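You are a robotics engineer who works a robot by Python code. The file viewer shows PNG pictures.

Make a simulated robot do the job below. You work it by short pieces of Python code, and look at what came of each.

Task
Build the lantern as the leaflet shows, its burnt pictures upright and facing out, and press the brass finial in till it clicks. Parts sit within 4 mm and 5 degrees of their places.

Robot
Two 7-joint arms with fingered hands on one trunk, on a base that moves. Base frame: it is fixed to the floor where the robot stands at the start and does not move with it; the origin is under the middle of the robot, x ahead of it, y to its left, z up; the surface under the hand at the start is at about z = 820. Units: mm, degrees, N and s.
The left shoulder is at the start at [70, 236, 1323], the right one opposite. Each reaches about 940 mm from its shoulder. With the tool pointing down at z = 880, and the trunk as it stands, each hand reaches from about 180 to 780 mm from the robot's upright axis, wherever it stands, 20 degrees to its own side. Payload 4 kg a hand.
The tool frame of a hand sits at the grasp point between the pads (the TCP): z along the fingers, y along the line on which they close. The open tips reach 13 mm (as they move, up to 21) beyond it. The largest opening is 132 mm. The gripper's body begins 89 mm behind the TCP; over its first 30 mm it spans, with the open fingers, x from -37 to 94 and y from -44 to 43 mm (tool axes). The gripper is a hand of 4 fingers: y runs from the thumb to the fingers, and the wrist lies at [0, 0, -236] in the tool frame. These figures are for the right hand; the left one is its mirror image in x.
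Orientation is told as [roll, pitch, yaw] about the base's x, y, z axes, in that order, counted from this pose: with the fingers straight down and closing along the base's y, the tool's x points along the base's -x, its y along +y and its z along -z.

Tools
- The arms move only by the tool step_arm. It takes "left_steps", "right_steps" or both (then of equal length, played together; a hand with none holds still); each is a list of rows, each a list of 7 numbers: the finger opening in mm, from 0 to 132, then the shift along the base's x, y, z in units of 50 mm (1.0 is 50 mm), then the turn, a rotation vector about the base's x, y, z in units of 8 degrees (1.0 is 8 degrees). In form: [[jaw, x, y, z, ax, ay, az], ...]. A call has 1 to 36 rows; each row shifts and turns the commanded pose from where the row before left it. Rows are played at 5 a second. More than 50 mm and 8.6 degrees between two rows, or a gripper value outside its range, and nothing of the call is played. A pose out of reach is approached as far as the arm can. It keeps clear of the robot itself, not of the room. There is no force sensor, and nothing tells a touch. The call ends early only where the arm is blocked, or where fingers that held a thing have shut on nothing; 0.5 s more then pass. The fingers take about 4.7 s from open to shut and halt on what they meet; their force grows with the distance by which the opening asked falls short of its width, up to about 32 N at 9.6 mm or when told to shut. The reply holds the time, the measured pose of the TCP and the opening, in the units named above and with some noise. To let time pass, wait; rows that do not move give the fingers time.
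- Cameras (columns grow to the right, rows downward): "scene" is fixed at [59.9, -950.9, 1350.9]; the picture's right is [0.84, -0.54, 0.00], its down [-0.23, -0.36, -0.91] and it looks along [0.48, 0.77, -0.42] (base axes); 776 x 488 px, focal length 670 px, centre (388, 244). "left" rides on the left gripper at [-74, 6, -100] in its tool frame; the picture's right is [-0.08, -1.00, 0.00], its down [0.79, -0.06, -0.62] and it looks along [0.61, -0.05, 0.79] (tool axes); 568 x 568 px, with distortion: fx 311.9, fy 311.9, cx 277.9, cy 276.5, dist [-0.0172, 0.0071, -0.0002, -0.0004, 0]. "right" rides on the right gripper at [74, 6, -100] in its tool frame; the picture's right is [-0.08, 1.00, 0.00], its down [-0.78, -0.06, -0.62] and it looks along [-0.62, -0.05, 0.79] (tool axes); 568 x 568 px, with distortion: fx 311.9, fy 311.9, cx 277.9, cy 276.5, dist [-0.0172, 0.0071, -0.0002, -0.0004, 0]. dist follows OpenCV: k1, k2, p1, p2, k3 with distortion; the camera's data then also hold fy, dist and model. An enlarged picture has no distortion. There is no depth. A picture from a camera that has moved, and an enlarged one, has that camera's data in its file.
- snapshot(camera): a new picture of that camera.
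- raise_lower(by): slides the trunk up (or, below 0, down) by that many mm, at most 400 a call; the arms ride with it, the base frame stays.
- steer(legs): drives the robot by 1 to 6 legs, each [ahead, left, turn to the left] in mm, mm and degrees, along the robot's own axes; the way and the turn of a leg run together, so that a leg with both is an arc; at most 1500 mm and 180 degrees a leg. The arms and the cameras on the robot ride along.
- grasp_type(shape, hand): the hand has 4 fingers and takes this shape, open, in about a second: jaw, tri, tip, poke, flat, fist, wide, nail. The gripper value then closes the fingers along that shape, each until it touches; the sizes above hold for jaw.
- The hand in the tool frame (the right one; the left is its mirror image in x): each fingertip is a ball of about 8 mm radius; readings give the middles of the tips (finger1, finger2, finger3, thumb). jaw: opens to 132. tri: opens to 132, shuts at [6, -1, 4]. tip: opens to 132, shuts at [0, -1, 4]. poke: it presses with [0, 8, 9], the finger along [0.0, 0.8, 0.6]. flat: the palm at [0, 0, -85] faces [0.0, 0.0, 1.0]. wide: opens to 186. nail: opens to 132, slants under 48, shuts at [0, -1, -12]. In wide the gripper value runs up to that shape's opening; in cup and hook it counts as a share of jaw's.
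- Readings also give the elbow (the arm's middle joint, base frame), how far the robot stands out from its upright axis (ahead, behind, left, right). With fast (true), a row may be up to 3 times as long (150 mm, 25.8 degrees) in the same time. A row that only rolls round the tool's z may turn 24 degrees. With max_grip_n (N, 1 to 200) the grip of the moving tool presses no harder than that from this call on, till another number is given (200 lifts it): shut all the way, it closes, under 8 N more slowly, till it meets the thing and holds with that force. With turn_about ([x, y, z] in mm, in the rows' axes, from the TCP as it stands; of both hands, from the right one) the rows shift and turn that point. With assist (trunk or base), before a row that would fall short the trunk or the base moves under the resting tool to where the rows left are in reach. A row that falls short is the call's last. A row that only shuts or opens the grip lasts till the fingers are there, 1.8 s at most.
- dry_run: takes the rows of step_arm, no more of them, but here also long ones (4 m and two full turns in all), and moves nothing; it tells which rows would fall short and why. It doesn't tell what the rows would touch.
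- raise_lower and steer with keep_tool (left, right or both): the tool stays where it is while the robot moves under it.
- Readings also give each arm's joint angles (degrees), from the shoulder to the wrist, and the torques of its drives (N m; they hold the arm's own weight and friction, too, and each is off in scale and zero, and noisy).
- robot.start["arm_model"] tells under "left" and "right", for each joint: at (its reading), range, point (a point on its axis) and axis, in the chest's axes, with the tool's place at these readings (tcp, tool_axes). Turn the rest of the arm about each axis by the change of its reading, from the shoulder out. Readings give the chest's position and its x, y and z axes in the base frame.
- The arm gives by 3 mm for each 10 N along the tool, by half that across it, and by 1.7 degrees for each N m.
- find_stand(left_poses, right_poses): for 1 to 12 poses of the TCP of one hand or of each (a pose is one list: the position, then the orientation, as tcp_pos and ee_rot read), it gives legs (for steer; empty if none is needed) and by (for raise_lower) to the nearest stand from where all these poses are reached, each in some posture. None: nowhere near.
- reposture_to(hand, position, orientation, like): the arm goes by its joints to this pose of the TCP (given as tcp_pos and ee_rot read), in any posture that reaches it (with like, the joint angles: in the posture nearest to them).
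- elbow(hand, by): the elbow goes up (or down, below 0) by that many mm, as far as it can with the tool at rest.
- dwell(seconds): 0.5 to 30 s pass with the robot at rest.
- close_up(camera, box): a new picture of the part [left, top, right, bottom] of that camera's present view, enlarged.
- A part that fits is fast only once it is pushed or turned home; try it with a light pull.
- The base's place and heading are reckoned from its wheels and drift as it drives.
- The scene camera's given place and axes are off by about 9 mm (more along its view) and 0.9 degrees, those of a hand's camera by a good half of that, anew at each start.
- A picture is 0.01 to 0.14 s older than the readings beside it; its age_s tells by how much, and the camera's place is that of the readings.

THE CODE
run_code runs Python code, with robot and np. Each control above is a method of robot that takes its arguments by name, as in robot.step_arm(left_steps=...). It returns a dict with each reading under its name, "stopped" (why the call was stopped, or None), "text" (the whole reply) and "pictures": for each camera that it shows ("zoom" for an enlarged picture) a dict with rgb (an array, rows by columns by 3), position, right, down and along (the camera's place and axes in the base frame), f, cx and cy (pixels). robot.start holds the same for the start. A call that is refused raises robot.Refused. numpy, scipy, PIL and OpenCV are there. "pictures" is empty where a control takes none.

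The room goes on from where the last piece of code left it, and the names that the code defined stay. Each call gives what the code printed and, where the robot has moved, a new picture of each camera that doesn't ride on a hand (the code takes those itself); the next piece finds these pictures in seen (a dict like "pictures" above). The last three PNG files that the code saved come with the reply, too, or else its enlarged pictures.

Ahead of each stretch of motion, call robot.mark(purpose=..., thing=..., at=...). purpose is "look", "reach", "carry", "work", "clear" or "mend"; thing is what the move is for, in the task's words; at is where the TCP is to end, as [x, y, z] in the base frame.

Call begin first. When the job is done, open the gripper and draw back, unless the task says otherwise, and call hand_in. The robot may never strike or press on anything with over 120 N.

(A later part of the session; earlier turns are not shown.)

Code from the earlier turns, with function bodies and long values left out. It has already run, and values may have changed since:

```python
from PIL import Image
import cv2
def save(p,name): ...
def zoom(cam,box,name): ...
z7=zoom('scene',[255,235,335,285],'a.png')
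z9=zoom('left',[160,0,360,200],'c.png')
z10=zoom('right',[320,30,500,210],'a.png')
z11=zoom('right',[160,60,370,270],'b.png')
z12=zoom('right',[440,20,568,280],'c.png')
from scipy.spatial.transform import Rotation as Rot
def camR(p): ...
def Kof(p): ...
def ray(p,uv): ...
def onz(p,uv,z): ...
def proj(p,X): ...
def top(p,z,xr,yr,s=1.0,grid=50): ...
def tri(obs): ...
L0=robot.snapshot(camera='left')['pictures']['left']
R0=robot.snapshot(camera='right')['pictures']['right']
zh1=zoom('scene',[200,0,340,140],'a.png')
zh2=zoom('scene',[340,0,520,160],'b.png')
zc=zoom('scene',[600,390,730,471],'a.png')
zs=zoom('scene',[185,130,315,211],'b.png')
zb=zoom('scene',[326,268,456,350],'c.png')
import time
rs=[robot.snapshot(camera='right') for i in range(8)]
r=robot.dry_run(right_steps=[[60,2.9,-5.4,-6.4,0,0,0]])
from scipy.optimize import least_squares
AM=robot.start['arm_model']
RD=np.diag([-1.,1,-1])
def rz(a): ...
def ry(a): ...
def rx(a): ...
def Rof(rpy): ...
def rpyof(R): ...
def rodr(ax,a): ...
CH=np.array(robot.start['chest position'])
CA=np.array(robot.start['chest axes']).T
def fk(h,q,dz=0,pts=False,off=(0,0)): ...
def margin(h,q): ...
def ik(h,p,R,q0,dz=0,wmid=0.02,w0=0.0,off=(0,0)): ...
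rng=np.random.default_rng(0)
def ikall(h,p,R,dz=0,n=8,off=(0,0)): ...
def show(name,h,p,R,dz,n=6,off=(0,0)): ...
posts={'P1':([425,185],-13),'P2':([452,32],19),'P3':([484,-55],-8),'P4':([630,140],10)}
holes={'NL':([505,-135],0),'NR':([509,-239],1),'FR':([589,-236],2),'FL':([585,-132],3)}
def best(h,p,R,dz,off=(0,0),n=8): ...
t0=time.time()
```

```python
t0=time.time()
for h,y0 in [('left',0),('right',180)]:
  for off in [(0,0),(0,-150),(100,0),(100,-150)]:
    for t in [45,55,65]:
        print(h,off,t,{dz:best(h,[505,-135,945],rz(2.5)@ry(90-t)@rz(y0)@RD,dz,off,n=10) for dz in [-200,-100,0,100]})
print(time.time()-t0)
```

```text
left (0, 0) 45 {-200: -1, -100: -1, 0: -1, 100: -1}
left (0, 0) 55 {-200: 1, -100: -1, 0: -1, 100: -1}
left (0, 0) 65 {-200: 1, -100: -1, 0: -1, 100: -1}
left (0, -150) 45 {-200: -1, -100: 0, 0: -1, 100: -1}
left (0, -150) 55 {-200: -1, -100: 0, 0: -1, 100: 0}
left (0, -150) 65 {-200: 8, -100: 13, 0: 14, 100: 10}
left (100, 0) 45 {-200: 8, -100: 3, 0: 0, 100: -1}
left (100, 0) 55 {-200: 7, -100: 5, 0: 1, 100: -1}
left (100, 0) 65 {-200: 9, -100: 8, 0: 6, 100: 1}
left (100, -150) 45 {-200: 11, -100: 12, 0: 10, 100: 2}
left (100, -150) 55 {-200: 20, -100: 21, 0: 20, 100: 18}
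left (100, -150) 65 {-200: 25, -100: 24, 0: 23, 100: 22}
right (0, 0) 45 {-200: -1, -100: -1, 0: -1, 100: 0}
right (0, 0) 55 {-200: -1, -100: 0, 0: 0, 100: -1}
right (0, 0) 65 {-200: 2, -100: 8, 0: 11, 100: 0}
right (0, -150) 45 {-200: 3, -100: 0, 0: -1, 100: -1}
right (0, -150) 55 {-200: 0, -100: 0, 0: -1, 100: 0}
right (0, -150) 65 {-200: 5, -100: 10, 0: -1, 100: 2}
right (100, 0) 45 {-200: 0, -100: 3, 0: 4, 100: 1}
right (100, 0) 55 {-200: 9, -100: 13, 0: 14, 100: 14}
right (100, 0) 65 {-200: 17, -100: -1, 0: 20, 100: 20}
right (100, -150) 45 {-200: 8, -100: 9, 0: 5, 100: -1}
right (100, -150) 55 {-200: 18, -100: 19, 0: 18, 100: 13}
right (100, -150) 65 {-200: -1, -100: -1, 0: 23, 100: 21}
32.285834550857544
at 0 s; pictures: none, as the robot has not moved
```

```python
from scipy.ndimage import map_coordinates, gaussian_filter
def adj(p,d):
    q=dict(p); R=camR(p); R2=R@Rot.from_rotvec(np.radians(d[:3])).as_matrix()
    q['position']=np.array(p['position'])+R@np.array(d[3:6]); q['right'],q['down'],q['along']=R2.T; return q
def samepose(p,ref):
    q=dict(p)
    for k in ['position','right','down','along']: q[k]=ref[k]
    return q
def seg(A,B,n=8,a=0.12,b=0.88):
    A=np.array(A,float);B=np.array(B,float);t=np.linspace(a,b,n)[:,None]
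    return np.c_[A+(B-A)*t,np.tile((B-A)/np.linalg.norm(B-A),(n,1))]
def circ(c,r,n=36,a0=0,a1=360):
    a=np.radians(np.linspace(a0,a1,n,endpoint=False)); return np.c_[c[0]+r*np.cos(a),c[1]+r*np.sin(a),np.full(n,c[2]),-np.sin(a),np.cos(a),np.zeros(n)]
def xf(E,R,t): return np.c_[E[:,:3]@R.T+t,E[:,3:]@R.T]
def rect(cx,cy,z,a,b,n=8,sides=(0,1,2,3)):
    C=[(cx-a,cy-b,z),(cx+a,cy-b,z),(cx+a,cy+b,z),(cx-a,cy+b,z)]
    return np.vstack([seg(C[i],C[(i+1)%4],n) for i in sides])
def smooth(p):
    if 'sm' not in p: p['sm']=gaussian_filter(p['rgb'].astype(np.float32),(0.8,0.8,0))
    return p['sm']
def findedges(p,E,search,thr=2.0):
    uv=proj(p,E[:,:3]); t=proj(p,E[:,:3]+0.2*E[:,3:])-uv; t/=np.linalg.norm(t,axis=1)[:,None]+1e-12; n=np.c_[-t[:,1],t[:,0]]
    s=np.arange(-search-1,search+1.01,0.25); im=smooth(p); H,W=im.shape[:2]
    prof=0
    for k in (-1.5,0,1.5):
        P=uv[:,None,:]+n[:,None,:]*s[None,:,None]+k*t[:,None,:]
        prof=prof+np.stack([map_coordinates(im[...,c],[P[...,1],P[...,0]],order=1,mode='nearest') for c in range(3)],-1)/3
    g=np.linalg.norm(prof[:,4:]-prof[:,:-4],axis=-1); ss=s[2:-2]
    loc=np.zeros_like(g,bool); loc[:,1:-1]=(g[:,1:-1]>=g[:,:-2])&(g[:,1:-1]>=g[:,2:])
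    sc=np.where(loc,g*np.exp(-0.5*(ss/(0.7*search))**2),0); i=np.clip(sc.argmax(1),2,len(ss)-3); r=np.arange(len(i))
    a,b,c=g[r,i-2],g[r,i],g[r,i+2]; d=ss[i]+np.clip(0.25*(a-c)/(a-2*b+c-1e-9),-.4,.4)
    ok=(sc.max(1)>thr)&(uv[:,0]>3)&(uv[:,0]<W-4)&(uv[:,1]>3)&(uv[:,1]<H-4)
    return uv+n*d[:,None],n,ok
def fit(model,x0,prior=None,searches=(8,5,3,2),fs=0.7,verbose=True):
    x=np.array(x0,float)
    for s in searches:
        obs=[findedges(p,E,s) for p,E in model(x)]
        def f(x):
            r=[((proj(p,E[:,:3])-o[0])*o[1]).sum(1)[o[2]] for (p,E),o in zip(model(x),obs)]
            r=np.concatenate(r); r=np.sign(r)*np.sqrt(np.log1p((r/fs)**2))
            return np.r_[r,prior(x)] if prior else r
        sol=least_squares(f,x,method='lm'); x=sol.x
    if verbose:
        for (p,E),o in zip(model(x),obs):
            r=np.abs(((proj(p,E[:,:3])-o[0])*o[1]).sum(1)[o[2]])
            if len(r): print('  n',len(E),'ok',len(r),'med px %.2f'%np.median(r),'inl %.2f'%np.mean(r<1))
        try: print('  sd',np.sqrt(np.diag(np.linalg.inv(sol.jac.T@sol.jac))))
        except Exception as e: pass
    return x
def overlay(p,E,name=None,sc=1.5,col=(0,255,255),im=None):
    if im is None: im=cv2.resize(p['rgb'],None,fx=sc,fy=sc,interpolation=cv2.INTER_CUBIC)
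    for u,v in proj(p,np.array(E)[:,:3]):
        if abs(u)<5e3 and abs(v)<5e3: cv2.circle(im,(int(((u+.5)*sc-.5)*16),int(((v+.5)*sc-.5)*16)),18,col,-1,cv2.LINE_AA,4)
    if name: Image.fromarray(im).save(name)
    return im
def fitpts(model,x0,prior=None):
    def f(x):
        r=np.concatenate([(proj(p,X)-np.array(uv,float).reshape(-1,2)).ravel() for p,X,uv in model(x)])/1.5
        return np.r_[r,prior(x)] if prior else r
    s=least_squares(f,np.array(x0,float)); print('  pts rms',np.sqrt(np.mean(s.fun**2))*1.5); return s.x
zl=zoom('left',[400,0,568,168],'c.png')
for p in (zb,z10,zl): smooth(p)
# base: x,y,ztop,yaw, A,B half sizes, a,b hole offsets, hh half hole, thick, ring ro, ri, h
def basepts(b):
    L=[(-b[4],b[5],0),(b[4],b[5],0),(b[4],-b[5],0),(-b[4],-b[5],0),(-b[6],b[7],0),(b[6],b[7],0),(b[6],-b[7],0),(-b[6],-b[7],0),(-b[4],-b[5],-b[9]),(-b[4],b[5],-b[9]),(0,0,b[12])]
    return np.array(L)@rz(b[3]).T+b[:3]
b0=np.array([545,-187,842,2.5,64,76,40,52,6,22,23.5,20,5])
sig=np.r_[.6,.6,.6,6,6,10,.3,.3,.3,3,3,4]
def m(x):
    P=basepts(x[:13])
    return [(adj(zb,x[13:19]),P,[(27,157),(413,33),(750,253),(343,407),(144,168),(392,86),(623,242),(366,337),(343,476),(30,222),(380,188)]),
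            (adj(z10,x[19:25]),P[[0,1,2,3,4,5,6,7,10]],[(483,89),(408,446),(55,486),(51,152),(403,174),(362,398),(108,429),(114,215),(249,313)])]
x=fitpts(m,np.r_[b0,np.zeros(12)],lambda x:np.r_[x[13:]/sig,(x[2]-x[9]-820)/3,(x[:13]-b0)/50])
print(x)
def baseE(b,cam=None,holes=(0,1,2,3),ring=True,sides=(0,1,2,3),low=True):
    E=[rect(0,0,0,b[4],b[5],24,sides)]
    for i,(sx,sy) in enumerate([(-1,1),(-1,-1),(1,-1),(1,1)]):
        if i in holes: E.append(rect(sx*b[6],sy*b[7],0,b[8],b[8],6))
    if ring: E+= [circ((0,0,b[12]),b[10],30),circ((0,0,b[12]),b[11],30)]
    if cam is not None and low:
        c=rz(b[3]).T@(cam['position']-b[:3]); vis=[i for i,v in enumerate([-c[1]-b[5],c[0]-b[4],c[1]-b[5],-c[0]-b[4]]) if v>0.3*c[2] and i in sides]
        if vis: E.append(rect(0,0,-b[9],b[4],b[5],12,vis))
    return xf(np.vstack(E),rz(b[3]),b[:3])
def m(x):
    a=adj(zb,x[13:19]); c=adj(z10,x[19:25]); return [(a,baseE(x[:13],a)),(c,baseE(x[:13],c))]
x=fit(m,x,lambda x:np.r_[x[13:]/sig,(x[2]-x[9]-820)/3],searches=(4,3,2)); print(x)
for (p,E),n in zip(m(x),['a.png','b.png']): overlay(p,E,n)
XB=x.copy()
```

```text
pts rms 0.5275689180104575
[ 544.95 -185.35  839.89    2.44   62.84   74.94   40.09   52.09    6.     19.73   23.5    20.      4.84    0.42   -0.32    0.17    3.69   -4.54   -4.78
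    0.16   -0.2     0.06    0.35   -1.52    0.98]
  n 276 ok 276 med px 0.07 inl 1.00
  n 252 ok 252 med px 0.09 inl 1.00
  sd [3.39 3.43 2.63 0.24 0.52 0.62 0.33 0.43 0.05 0.17 0.19 0.16 0.06 0.04 0.22 0.11 3.79 2.32 6.96 0.13 0.18 0.2  2.85 2.75 3.2 ]
[ 545.52 -188.02  839.68    2.42   62.96   74.94   39.98   52.01    6.19   19.56   22.74   19.41    5.23    0.3    -0.4     0.29    7.38   -5.44   -4.83
   -0.04   -0.54   -0.05    0.7    -2.28    0.26]
at 0 s; pictures: c.png, a.png, b.png
```

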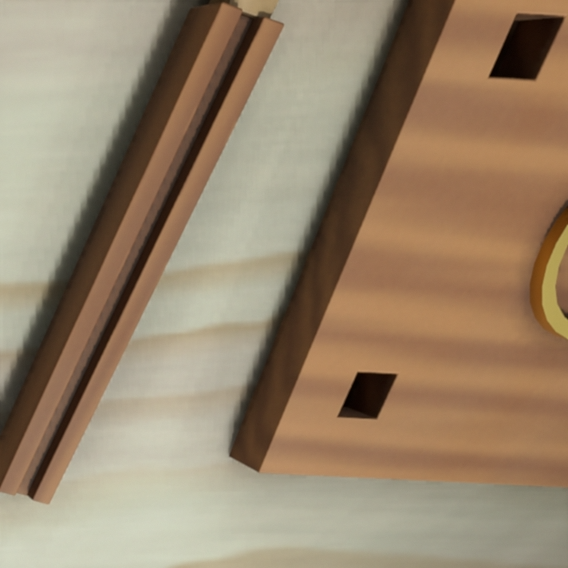

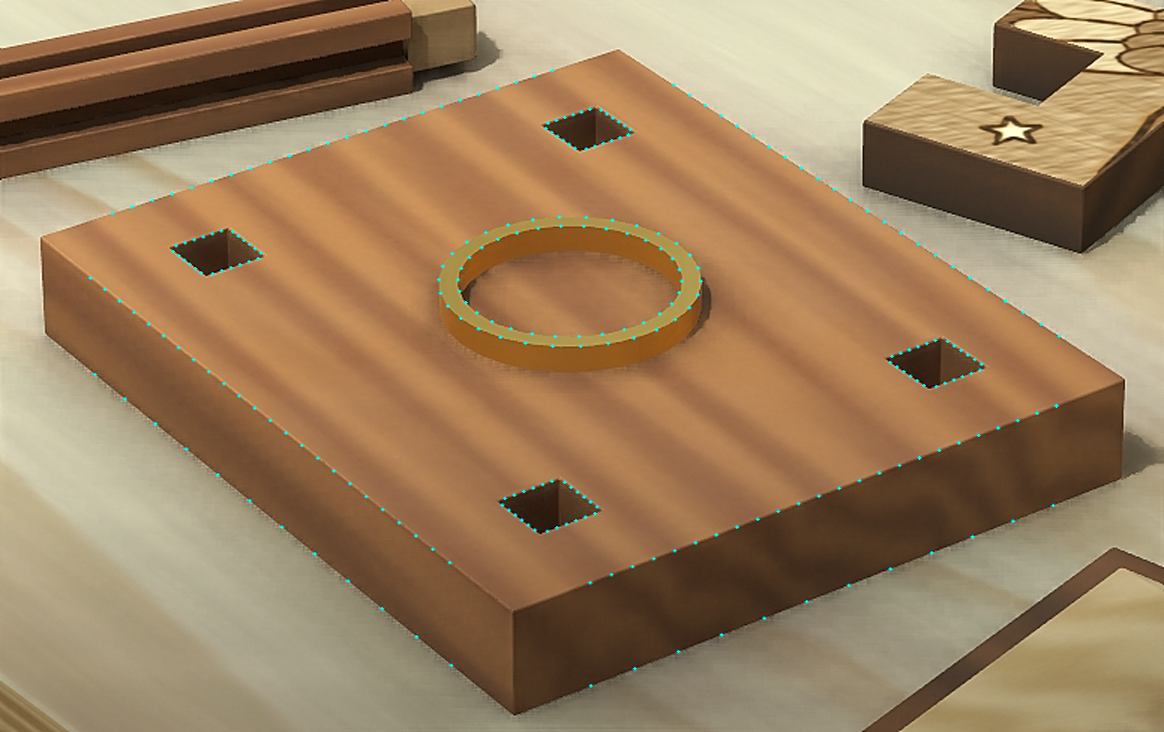

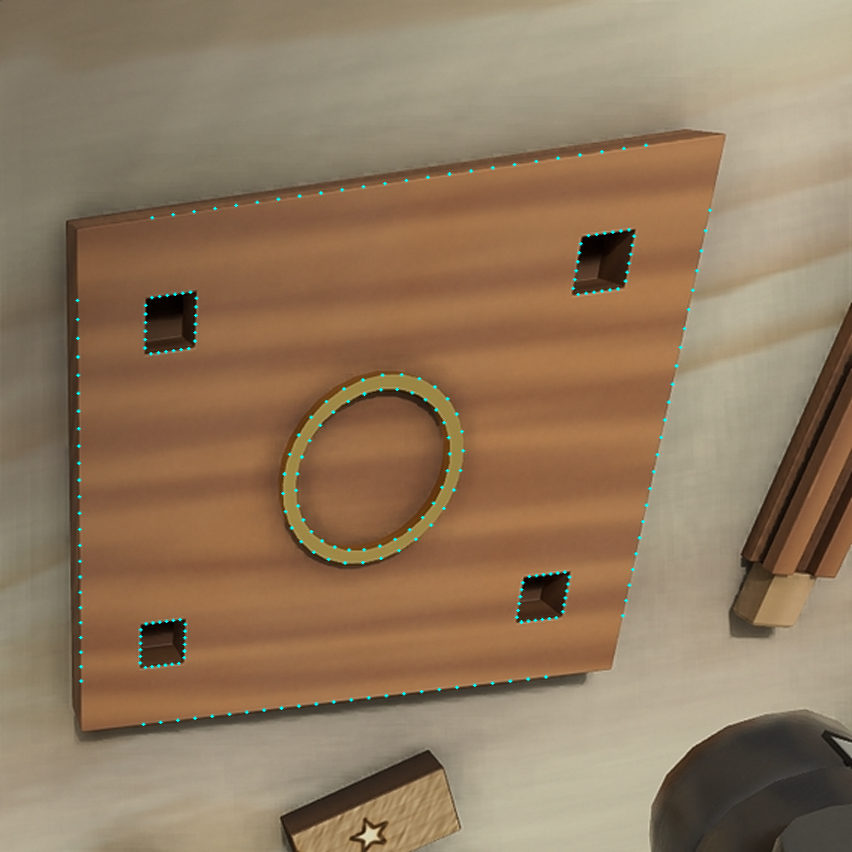

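```python
def occl(P,cam,boxes,eps=0.15):
    # boxes: list of (R,t,lo,hi)
    hid=np.zeros(len(P),bool)
    for R,t,lo,hi in boxes:
        o=(P-t)@R; d=(cam-P)@R; d=np.where(np.abs(d)<1e-9,1e-9,d)
        t1=(np.array(lo)+eps-o)/d; t2=(np.array(hi)-eps-o)/d
        tn=np.minimum(t1,t2).max(1); tf=np.maximum(t1,t2).min(1)
        hid|=(tn<tf)&(tf>0)&(tn<1)
    return hid
PD=np.array([9,120,6,15,3,5.])  # half width, length, tenon half, tenon len, groove half, groove depth
def postE(d,n=14):
    w,L,t,tl,g,gd=d; E=[]
    for c in [(w,w),(w,-w),(-w,-w),(-w,w),(w,g),(w,-g),(g,-w),(-g,-w)]: E.append(seg((*c,0),(*c,L),n,0.03,0.97))
    for z in (0,L):
        for a,b,k in [((-w,-w),(-w,w),7),((-w,w),(w,w),7),((w,w),(w,g),3),((w,-g),(w,-w),3),((w,-w),(g,-w),3),((-g,-w),(-w,-w),3)]: E.append(seg((*a,z),(*b,z),k,0.2,0.8))
    for c in [(t,t),(t,-t),(-t,-t),(-t,t)]: E.append(seg((*c,0),(*c,-tl),7,0.2,0.9))
    E.append(rect(0,0,-tl,t,t,7))
    return np.vstack(E)
def postB(d,R,t0):
    w,L,t,tl,g,gd=d; return [(R,t0,(-w,-w,0),(w,w,L)),(R,t0,(-t,-t,-tl),(t,t,1))]
def lying(v,zt,d=None):
    d=PD if d is None else d
    return rz(v[2])@ry(-90),np.array([v[0],v[1],zt+d[0]])
dS=XB[13:19].copy(); dR=XB[19:25].copy(); dL=np.zeros(6)
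zp1=zoom('scene',[205,210,335,292],'a.png'); zp3=zoom('scene',[262,222,392,304],'b.png'); zr3=zoom('right',[440,25,568,175],'c.png')
print(onz(z9,[(108,164),(169,181),(60,508),(104,519),(397,111),(454,95),(462,479),(508,469)],838))
print(onz(adj(z7,dS),[(105,302),(175,329),(570,79),(636,101)],838),onz(adj(z7,dS),[(633,72),(678,88)],835),onz(adj(z7,dS),[(181,415),(112,389),(641,183)],820))
print(onz(zl,[(206,2),(283,21),(14,495),(48,504)],838))
```

```text
[[526.89 167.65 838.  ]
 [523.81 147.92 838.  ]
 [409.47 196.61 838.  ]
 [406.21 179.09 838.  ]
 [547.86  75.05 838.  ]
 [553.21  57.66 838.  ]
 [433.93  35.   838.  ]
 [439.28  17.46 838.  ]]
[[434.27  37.6  838.  ]
 [440.53  20.85 838.  ]
 [546.63  78.18 838.  ]
 [552.71  62.28 838.  ]] [[561.09  80.42 835.  ]
 [565.    69.07 835.  ]] [[440.85  22.52 820.  ]
 [434.44  38.66 820.  ]
 [553.42  63.55 820.  ]]
[[584.43 -57.31 838.  ]
 [582.45 -78.39 838.  ]
 [464.52 -48.03 838.  ]
 [462.65 -59.93 838.  ]]
at 0 s; pictures: a.png, b.png, c.png
```

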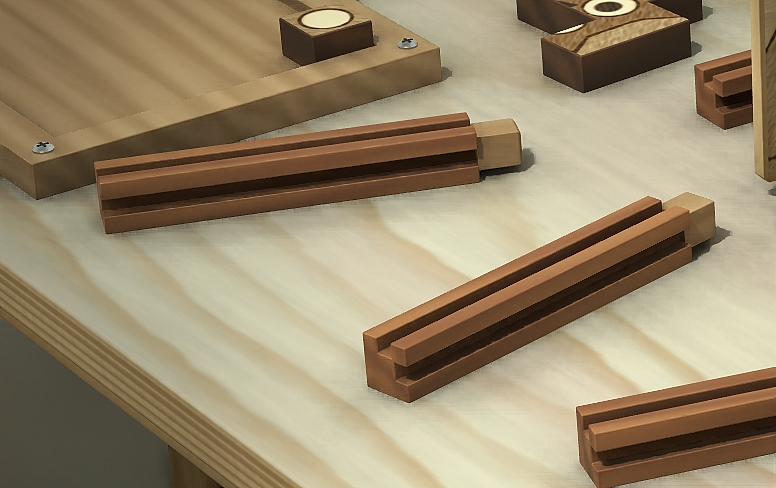

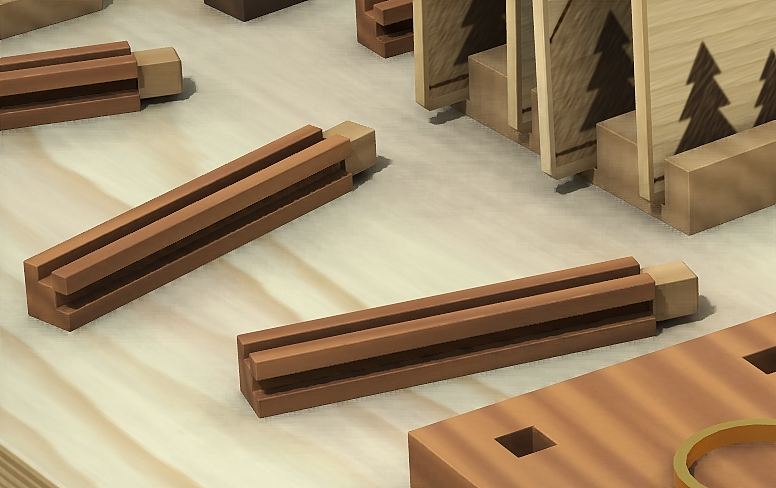

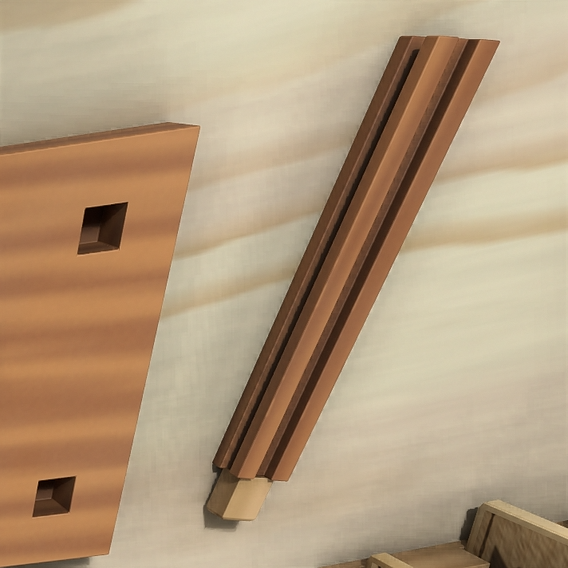

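```python
def ppts(v,zt,d,idx):
    w,L,t,tl,g,gd=d; R,t0=lying(v,zt,d)
    P=np.array([(w,w,L),(w,-w,L),(-w,-w,L),(w,w,0),(w,-w,0),(-w,-w,0),(t,t,-tl),(t,-t,-tl),(-w,w,L)])
    return P[idx]@R.T+t0
sig3=np.r_[.6,.6,.6,6,6,10,.3,.3,.3,3,3,4,.3,.3,.3,3,3,4]
def m(x):
    b=x[:13];P=basepts(b);s,r,l=x[13:19],x[19:25],x[25:31];zt=b[2]-b[9];p1,p2,p3,p4=x[31:34],x[34:37],x[37:40],x[46:49];d=x[40:46]
    return [(adj(zb,s),P,[(27,157),(413,33),(750,253),(343,407),(144,168),(392,86),(623,242),(366,337),(343,476),(30,222),(380,188)]),
            (adj(z10,r),P[[0,1,2,3,4,5,6,7,10]],[(483,89),(408,446),(55,486),(51,152),(403,174),(362,398),(108,429),(114,215),(249,313)]),
            (adj(zl,l),P[[0,4,5,9]],[(260,471),(367,396),(526,47),(230,455)]),
            (adj(z9,l),ppts(p1,zt,d,[0,1,3,6]),[(60,508),(104,519),(108,164),(127,112)]),
            (adj(z9,l),ppts(p2,zt,d,[0,1,3,4]),[(462,479),(508,469),(397,111),(454,95)]),
            (adj(zl,l),ppts(p3,zt,d,[1,4]),[(48,504),(283,21)]),
            (adj(zp1,s),ppts(p1,zt,d,[0,2,3,4,5]),[(94,161),(106,234),(467,113),(475,125),(479,181)]),
            (adj(zp1,s),ppts(p4,zt,d,[0,2,8]),[(694,66),(725,129),(695,116)]),
            (adj(zp3,s),ppts(p2,zt,d,[0,2,3,4,5,6,7]),[(24,261),(70,331),(308,124),(349,138),(352,189),(349,120),(375,129)]),
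            (adj(zp3,s),ppts(p3,zt,d,[0,2,3,4,5,6,7]),[(237,334),(259,418),(634,257),(654,280),(655,333),(683,261),(698,276)]),
            (adj(zr3,r),ppts(p3,zt,d,[0,1,2,3,4]),[(500,41),(425,36),(399,36),(288,481),(230,474)])]
x0=np.r_[XB,np.zeros(6),525,158,-14,550,68,19.5,584,-68,-8,PD,728,125,0]
x=fitpts(m,x0,lambda x:np.r_[x[13:31]/sig3,(x[2]-x[9]-820)/3,(x-x0)/50]); print(x)
def mk(x):
    b=x[:13];s,r,l=x[13:19],x[19:25],x[25:31];zt=b[2]-b[9];ps=[x[31:34],x[34:37],x[37:40]];d=x[40:46]
    out=[]
    for p,dd in [(zb,s),(z10,r),(zl,l)]:
        a=adj(p,dd); out.append((a,baseE(b,p),[]))
    E0=postE(d)
    for p,dd,i in [(z9,l,0),(z9,l,1),(zl,l,2),(zp1,s,0),(z7,s,1),(zp3,s,2),(zr3,r,2)]:
        R,t=lying(ps[i],zt,d); out.append((adj(p,dd),xf(E0,R,t),postB(d,R,t)))
    return out
def masked(mk,x0):
    for p,E,B in mk(x0): pass
    ms=[~occl(E[:,:3],p['position'],B) for p,E,B in mk(x0)]
    return lambda x:[(p,E[k]) for (p,E,B),k in zip(mk(x),ms)]
for p in (z9,zl,zp1,z7,zp3,zr3): smooth(p)
m=masked(mk,x); x1=x.copy()
x=fit(m,x,lambda x:np.r_[x[13:31]/sig3*3,(x[2]-x[9]-820),(x-x1)/50],searches=(3,2)); print(x)
XB=x.copy()
dS,dR,dL=x[13:19].copy(),x[19:25].copy(),x[25:31].copy()
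o=m(x); overlay(*o[7],'a.png'); overlay(*o[9],'b.png'); overlay(o[3][0],np.vstack([o[3][1],o[4][1]]),'c.png');
```

```text
pts rms 1.265403537408698
[ 545.02 -188.82  841.25    2.3    62.5    74.48   39.86   51.83    6.19   19.74   22.74   19.41    4.79    0.27   -0.17    0.26    3.06   -6.81   -3.09
    0.11   -0.39    0.19   -1.63   -1.42    0.59    0.05   -0.     -0.32   -1.35   -1.47    2.55  524.79  160.96  -13.39  550.22   69.34   19.76  583.58
  -64.96   -8.46    8.8   119.32    5.54   14.7     3.      5.    725.89  168.15    7.09]
  n 276 ok 276 med px 0.10 inl 1.00
  n 252 ok 252 med px 0.12 inl 1.00
  n 264 ok 109 med px 0.14 inl 1.00
  n 179 ok 173 med px 0.26 inl 0.84
  n 145 ok 142 med px 0.39 inl 0.77
  n 131 ok 86 med px 0.18 inl 1.00
  n 171 ok 171 med px 0.30 inl 0.92
  n 167 ok 167 med px 0.28 inl 0.90
  n 171 ok 171 med px 0.29 inl 0.91
  n 158 ok 158 med px 0.30 inl 0.94
  sd [ 0.78  0.72  0.75  0.06  0.12  0.15  0.08  0.1   0.02  0.05  0.05  0.05  0.04  0.02  0.05  0.03  1.13  0.72  1.98  0.05  0.06  0.05  0.78  0.75  0.8   0.06
  0.05  0.05  0.85  0.75  0.79  0.86  0.95  0.07  0.83  0.84  0.06  0.81  0.74  0.07  0.02  0.23  0.02  0.05  0.02 50.   50.   50.   50.  ]
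[ 544.67 -189.93  841.34    2.26   62.74   74.71   39.86   51.85    6.15   19.63   22.69   19.36    5.19    0.31   -0.26    0.37    5.17   -5.77   -4.66
    0.05   -0.58    0.09   -0.93   -2.22    0.07   -0.09    0.06   -0.29   -1.24   -1.64    1.75  524.42  160.08  -13.82  549.97   68.62   19.69  583.24
  -65.97   -8.65    8.83  119.47    5.88   14.21    2.98    5.    725.89  168.15    7.09]
at 0 s; pictures: a.png, b.png, c.png
```

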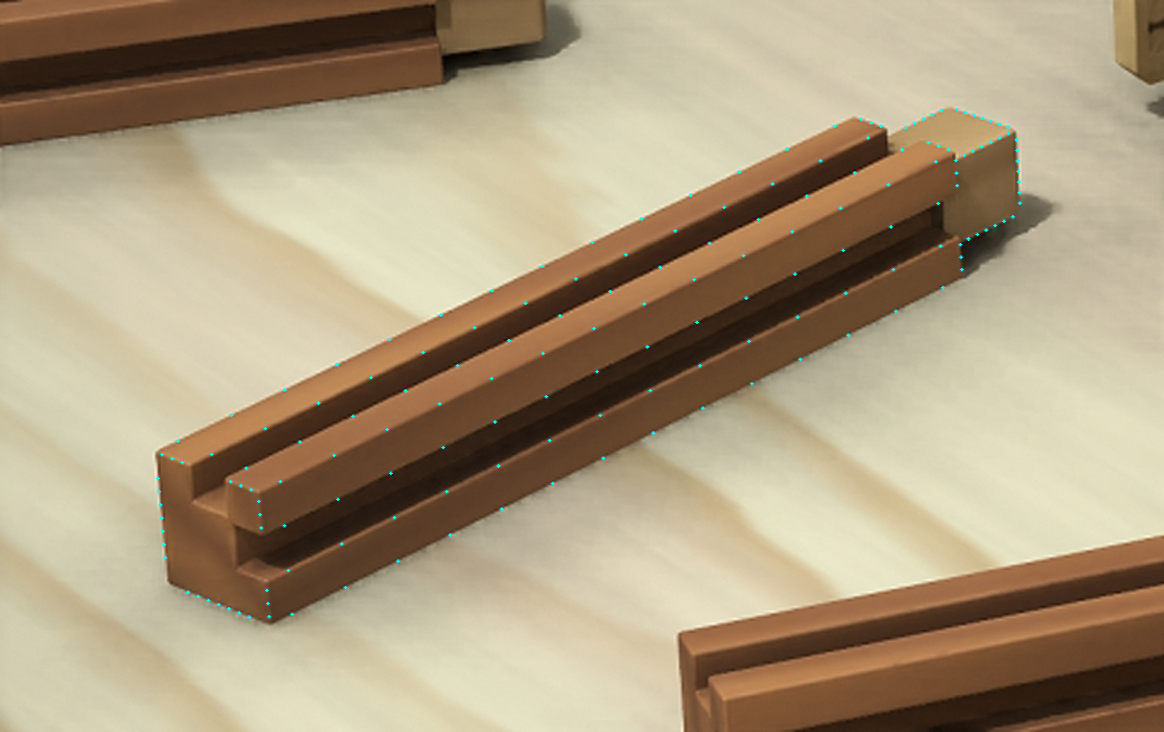

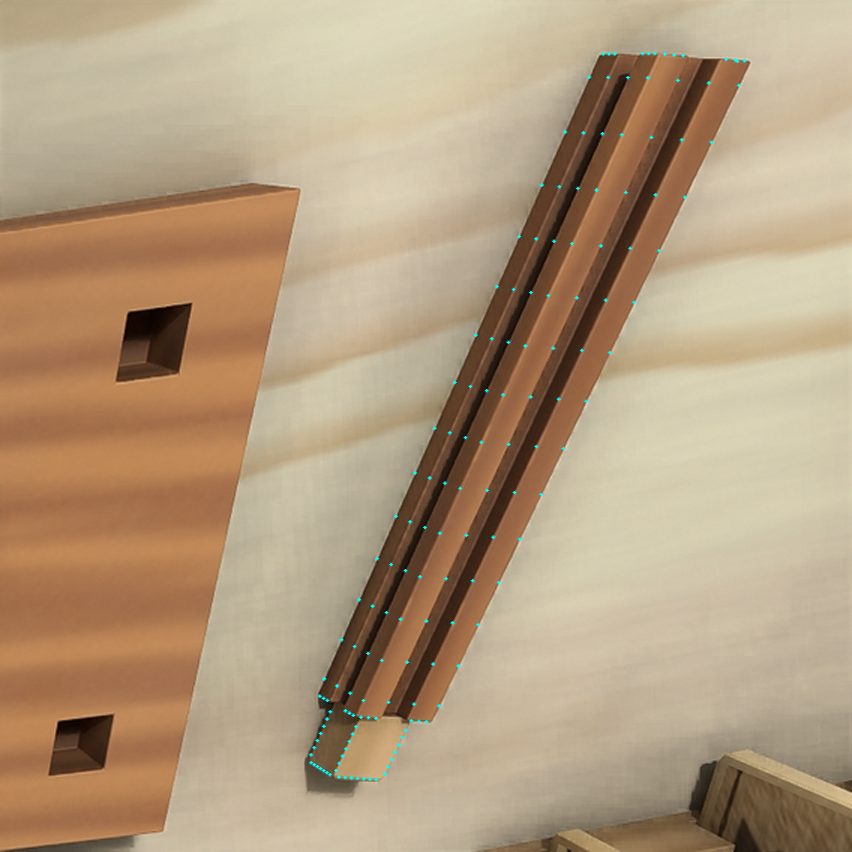

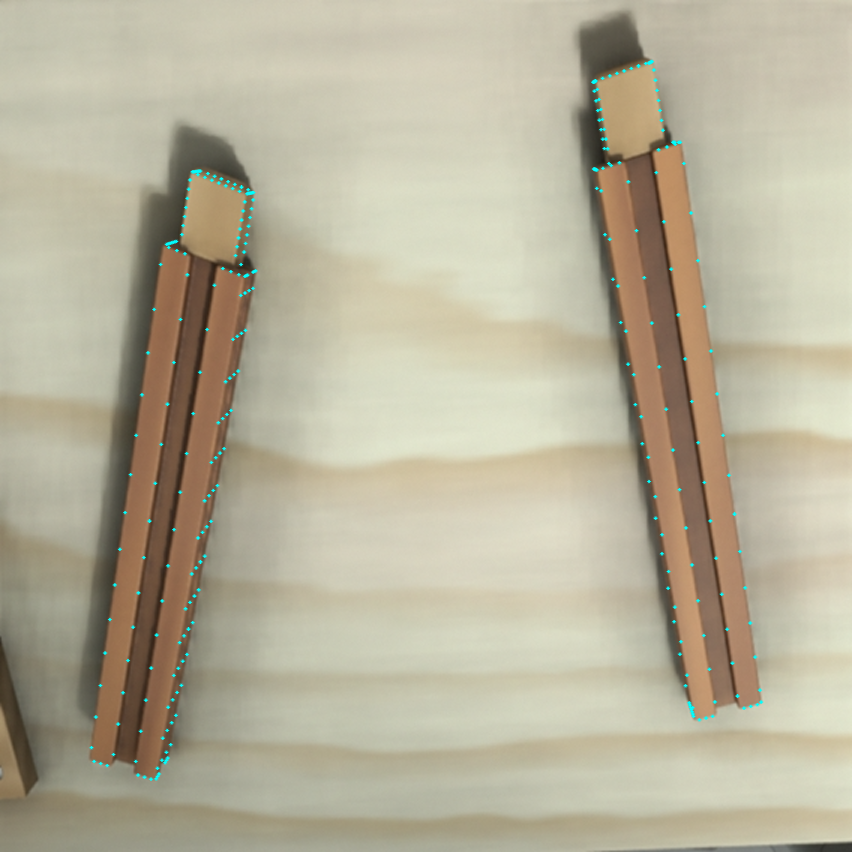

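```python
zrc=zoom('right',[65,185,165,285],'c.png')
def ball(p,c,r=8,n=40):
    v=c-p['position']; v/=np.linalg.norm(v); a=np.cross(v,[0.3,0.2,1]); a/=np.linalg.norm(a); b=np.cross(v,a); t=np.linspace(0,2*np.pi,n,endpoint=False)[:,None]
    return np.c_[c+r*(a*np.cos(t)+b*np.sin(t)),-a*np.sin(t)+b*np.cos(t)]
def tips(st,h): return np.array(st[h+'_fingertips'])@Rof(st[h+'_ee_rot']).T+st[h+'_tcp_pos']
st=robot.start
a=adj(zh1,dS); i1=overlay(a,np.vstack([ball(a,c) for c in tips(st,'left')]),sc=2)[600:976,400:1000]
a=adj(zh2,dS); i2=overlay(a,np.vstack([ball(a,c) for c in tips(st,'right')]),sc=2)[600:976,400:1200]
Image.fromarray(np.hstack([i1,i2])).save('a.png')
a=adj(L0,dL); i1=overlay(a,np.vstack([ball(a,c) for c in tips(st,'left')]),sc=2.5)[350:900]
a=adj(R0,dR); i2=overlay(a,np.vstack([ball(a,c) for c in tips(st,'right')]),sc=2.5)[350:900]
Image.fromarray(np.vstack([i1,i2])).save('b.png')
```

```text
at 0 s; pictures: c.png, a.png, b.png
```

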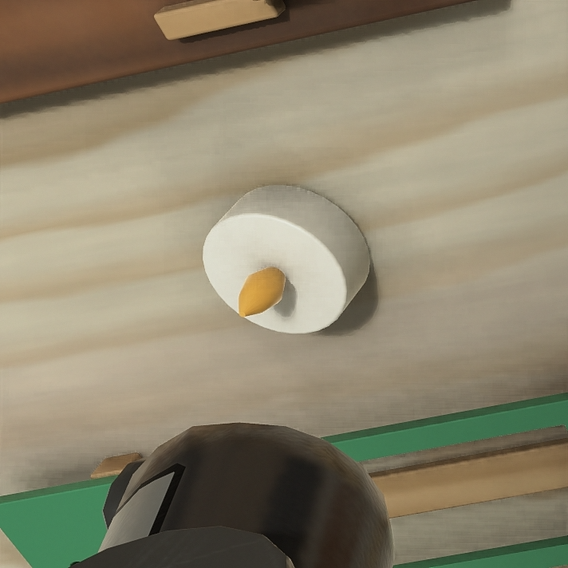

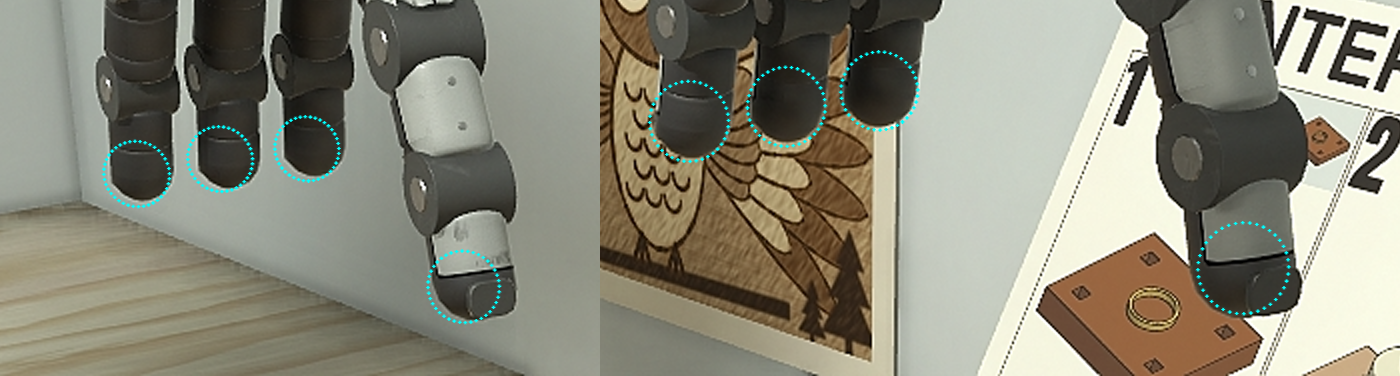

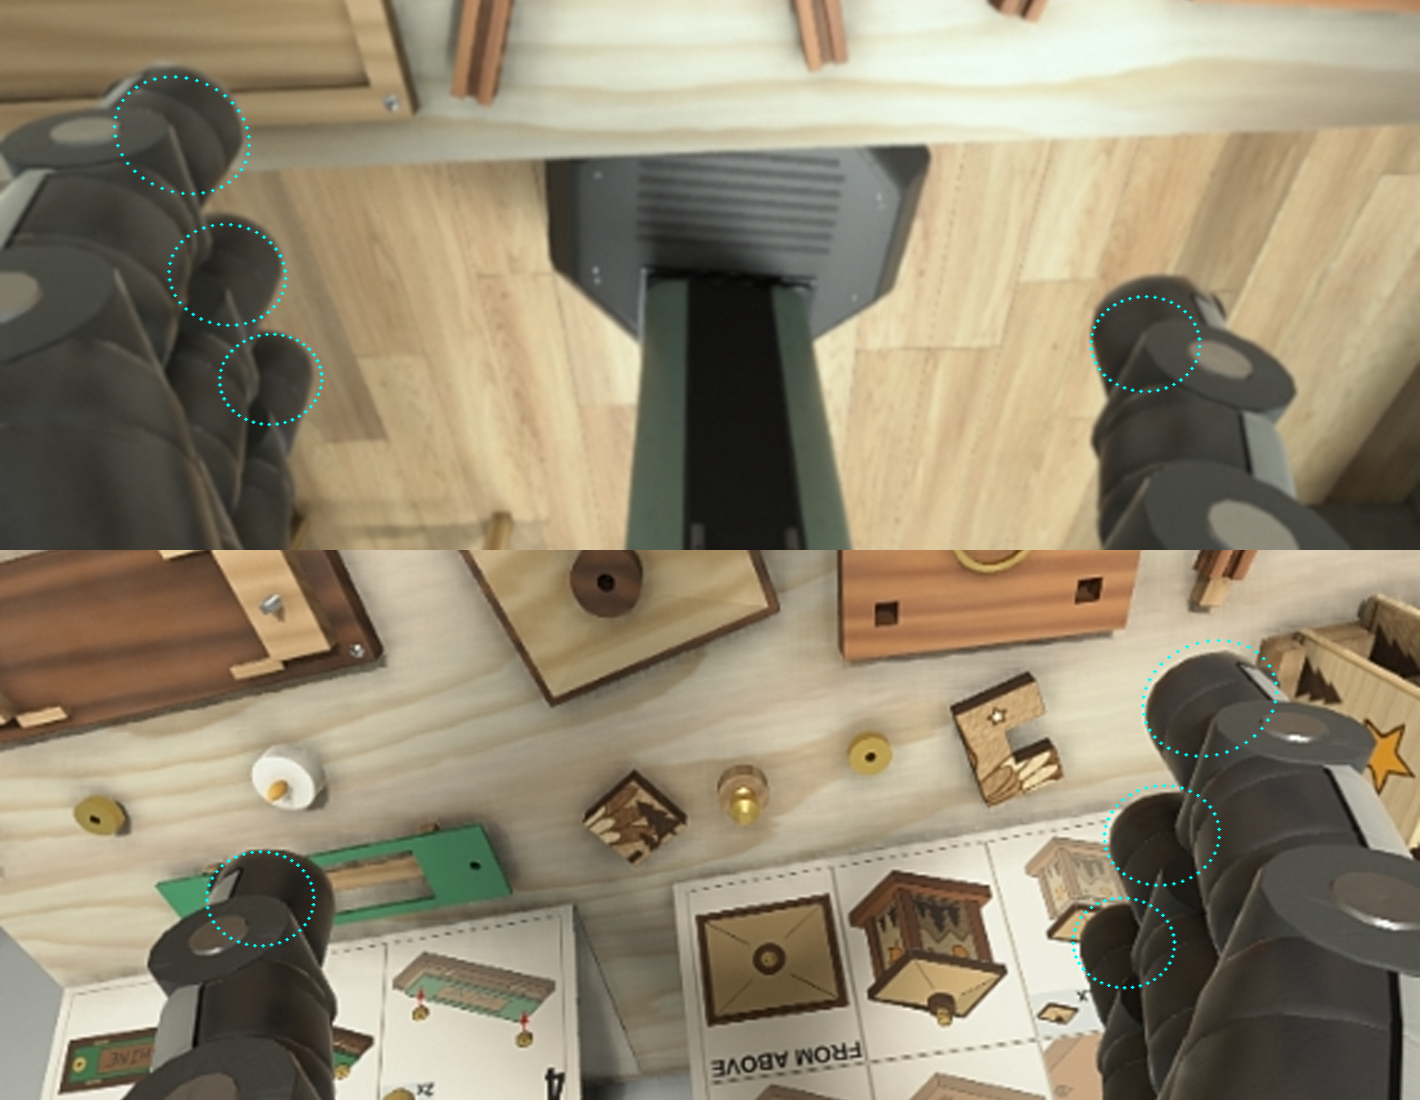

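```python
ZT=XB[2]-XB[9]; BASE=XB[:13].copy()
print(tri([(adj(zc,dS),(411,132)),(adj(zrc,dR),(242,314))]))
def cylE(c,r,h,cam,R=np.eye(3),top=True,bottom=True,ri=None):
    v=R.T@(cam['position']-c); a=np.degrees(np.arctan2(v[1],v[0])); da=np.degrees(np.arccos(min(1,r/np.hypot(v[0],v[1]))))
    E=[]
    if top: E.append(circ((0,0,h),r,40))
    if ri: E.append(circ((0,0,h),ri,40))
    if bottom: E.append(circ((0,0,0),r,24,a-da*.9,a+da*.9))
    for s in (-1,1):
        b=np.radians(a+s*da); E.append(seg((r*np.cos(b),r*np.sin(b),0),(r*np.cos(b),r*np.sin(b),h),12))
    return xf(np.vstack(E),R,np.array(c))
a,b=adj(zc,dS),adj(zrc,dR)
c0=tri([(a,(411,132)),(b,(242,314))])[0]
for p,n in [(a,'a.png'),(b,'b.png')]:
    c0=onz(p,(394,219) if p is a else (275,273),ZT+16)
    m=lambda x:[(p,cylE(np.r_[x[:2],ZT],x[2],x[3],p))]
    x=fit(m,[c0[0],c0[1],19,16],searches=(10,6,3)); print(x); overlay(*m(x)[0],n)
p=adj(zs,dS); print(onz(p,[(325,334),(461,328),(393,355)],ZT))
c0=onz(p,(393,332),ZT)
m=lambda x:[(p,cylE(np.r_[x[:2],ZT],x[2],x[3],p,ri=x[4]))]
x=fit(m,[c0[0],c0[1],27,70,24],searches=(8,5,3)); print(x); overlay(*m(x)[0],'c.png');
```

```text
(array([ 661.17, -603.43,  859.18]), [0.15026670761810068, 0.1502667076179595])
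  n 88 ok 86 med px 0.18 inl 0.97
  sd [0.06 0.04 0.02 0.06]
[ 661.78 -603.21   18.95   16.43]
  n 88 ok 88 med px 0.25 inl 0.97
  sd [0.05 0.06 0.03 0.12]
[ 661.25 -603.78   18.9    16.31]
[[562.05 500.51 821.71]
 [609.92 477.23 821.71]
 [575.5  462.69 821.71]]
  n 128 ok 128 med px 0.09 inl 0.94
  sd [0.08 0.19 0.05 0.07 0.08]
[585.62 487.16  26.24  69.82  23.07]
at 0 s; pictures: a.png, b.png, c.png
```

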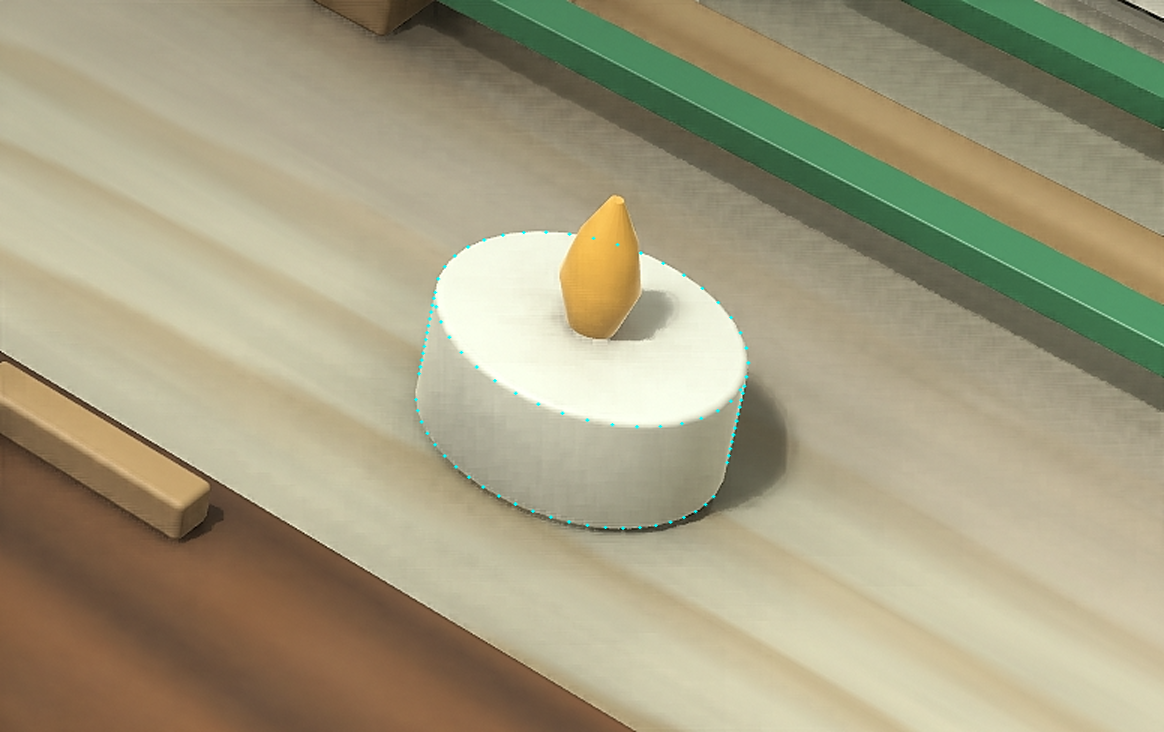

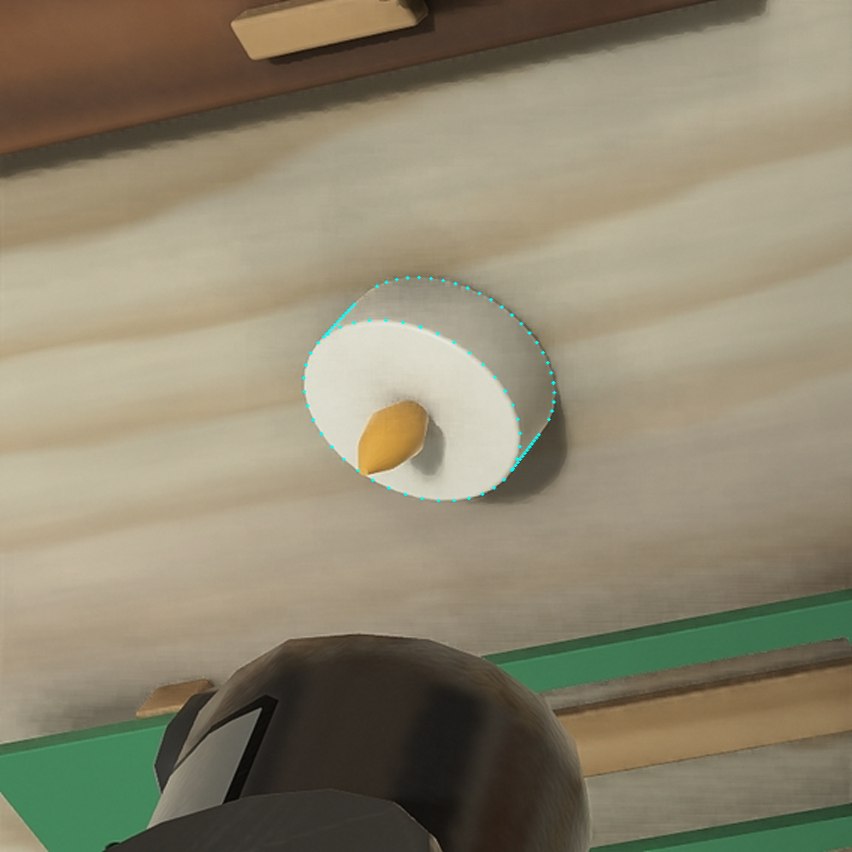

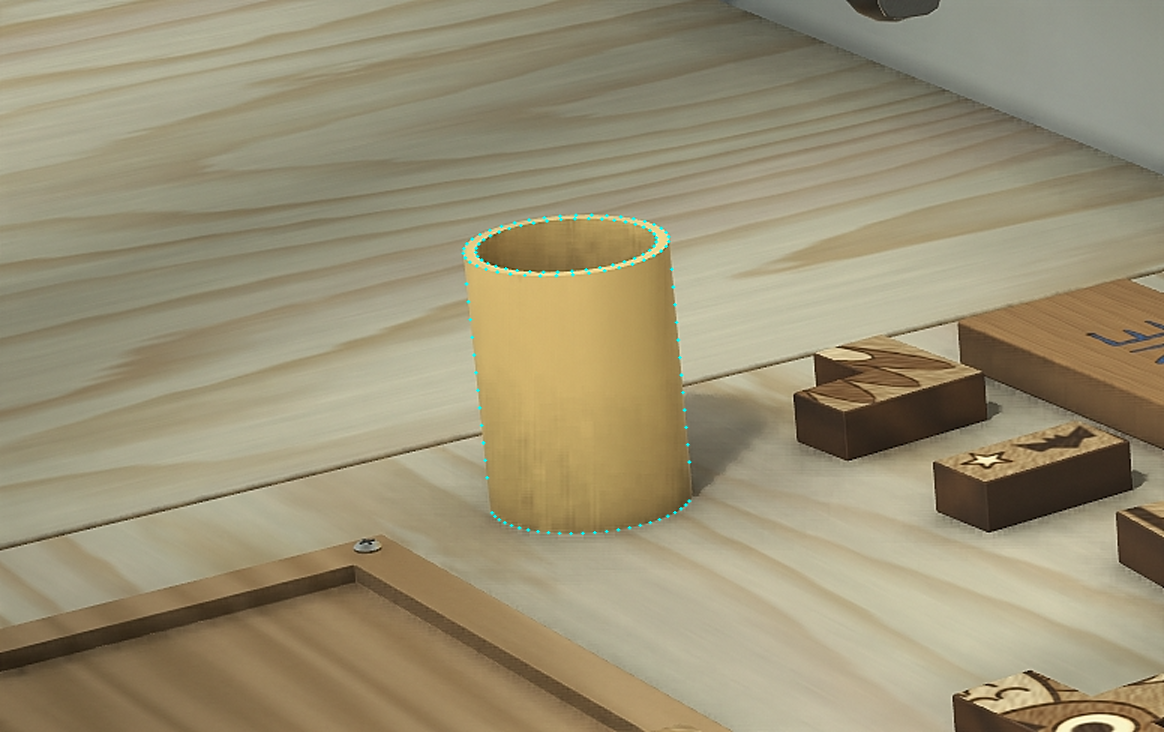

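```python
def zq(cam,box): return robot.close_up(camera=cam,box=[float(v) for v in box])['pictures']['zoom']
REF={}
for nm,bx in dict(roof=[395,322,545,416],rack=[305,168,435,250],rack2=[305,190,435,272],leaf=[400,90,670,320],hatch=[510,400,650,488],tray=[160,170,290,252],puz=[260,150,390,232]).items(): REF[nm]=zq('scene',bx)
for nm,bx in dict(rroof=[168,60,318,210],rfin=[250,190,345,285],rleaf=[260,240,500,480],rhatch=[0,90,170,260],rrack=[470,140,568,238]).items(): REF[nm]=zq('right',bx)
LOG=[]; ST=dict(robot.start)
def upd(r,show=True,hands=('left','right')):
    global ST
    ST={**ST,**{k:v for k,v in r.items() if k!='pictures'}}; LOG.append(ST)
    if r.get('stopped'): print('STOPPED',r['stopped'])
    if show:
        for h in hands: print(h,'t',ST['t'],np.array(ST[h+'_tcp_pos']),np.array(ST[h+'_ee_rot']),'gap',ST[h+'_finger_gap'],'q',np.round(ST[h+'_joint angles']))
    return r
robot.mark(purpose='reach',thing='candle',at=[661,-603,845])
r=upd(robot.grasp_type(shape='tip',hand='right')); print(r['text'])
zh3=zoom('scene',[330,0,520,160],'a.png')
```

```text
left t 0.9 [ 476.    90.3 1086.6] [0.2 0.1 0. ] gap 131.9 q [ 118.   24. -110.  111.  -73.   20.  -94.]
right t 0.9 [ 516.7 -332.8 1156.7] [0.1 0.1 0. ] gap 132.0 q [-35. 139.  34. 105. -67.  34.  51.]
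t: 0.9
left_tcp_pos: [476.0, 90.3, 1086.6]
left_ee_rot: [0.2, 0.1, 0.0]
left_finger_gap: 131.9
left_shape: jaw
left_fingertips: [[-23.6, 74.3, 5.1], [-0.4, 74.4, 4.7], [22.0, 73.5, 5.3], [0.4, -76.0, 3.9]]
left_joint angles: [117.5, 24.2, -110.5, 111.1, -72.9, 20.1, -94.5]
left_joint torques: [16.77, -0.28, 7.48, -3.04, -0.02, -0.02, -0.12]
left_elbow: [370.6, 352.9, 1464.2]
right_tcp_pos: [516.7, -332.8, 1156.7]
right_ee_rot: [0.1, 0.1, 0.0]
right_finger_gap: 132.0
right_shape: tip
right_fingertips: [[22.8, 98.9, -9.1], [-0.4, 74.7, 5.4], [-23.1, 99.1, -8.9], [0.6, -75.1, 4.3]]
right_joint angles: [-34.7, 139.2, 34.1, 104.9, -66.9, 33.8, 51.0]
right_joint torques: [17.09, 7.1, 8.06, -6.23, 0.07, 0.3, 0.04]
right_elbow: [245.1, -448.2, 1532.6]
trunk travel left (down, up): [-802.0, 138.0]
robot x, y, heading: [-0.3, 2.0, -0.3]
stands out: [577.0, 288.0, 421.0, 535.0]
chest position: [3.2, -0.7, 1321.7]
chest axes: [[1.0, 0.0, -0.0036], [0.0, 1.0, 0.0008], [0.0036, -0.0008, 1.0]]
at 1 s; pictures: scene, a.png
```

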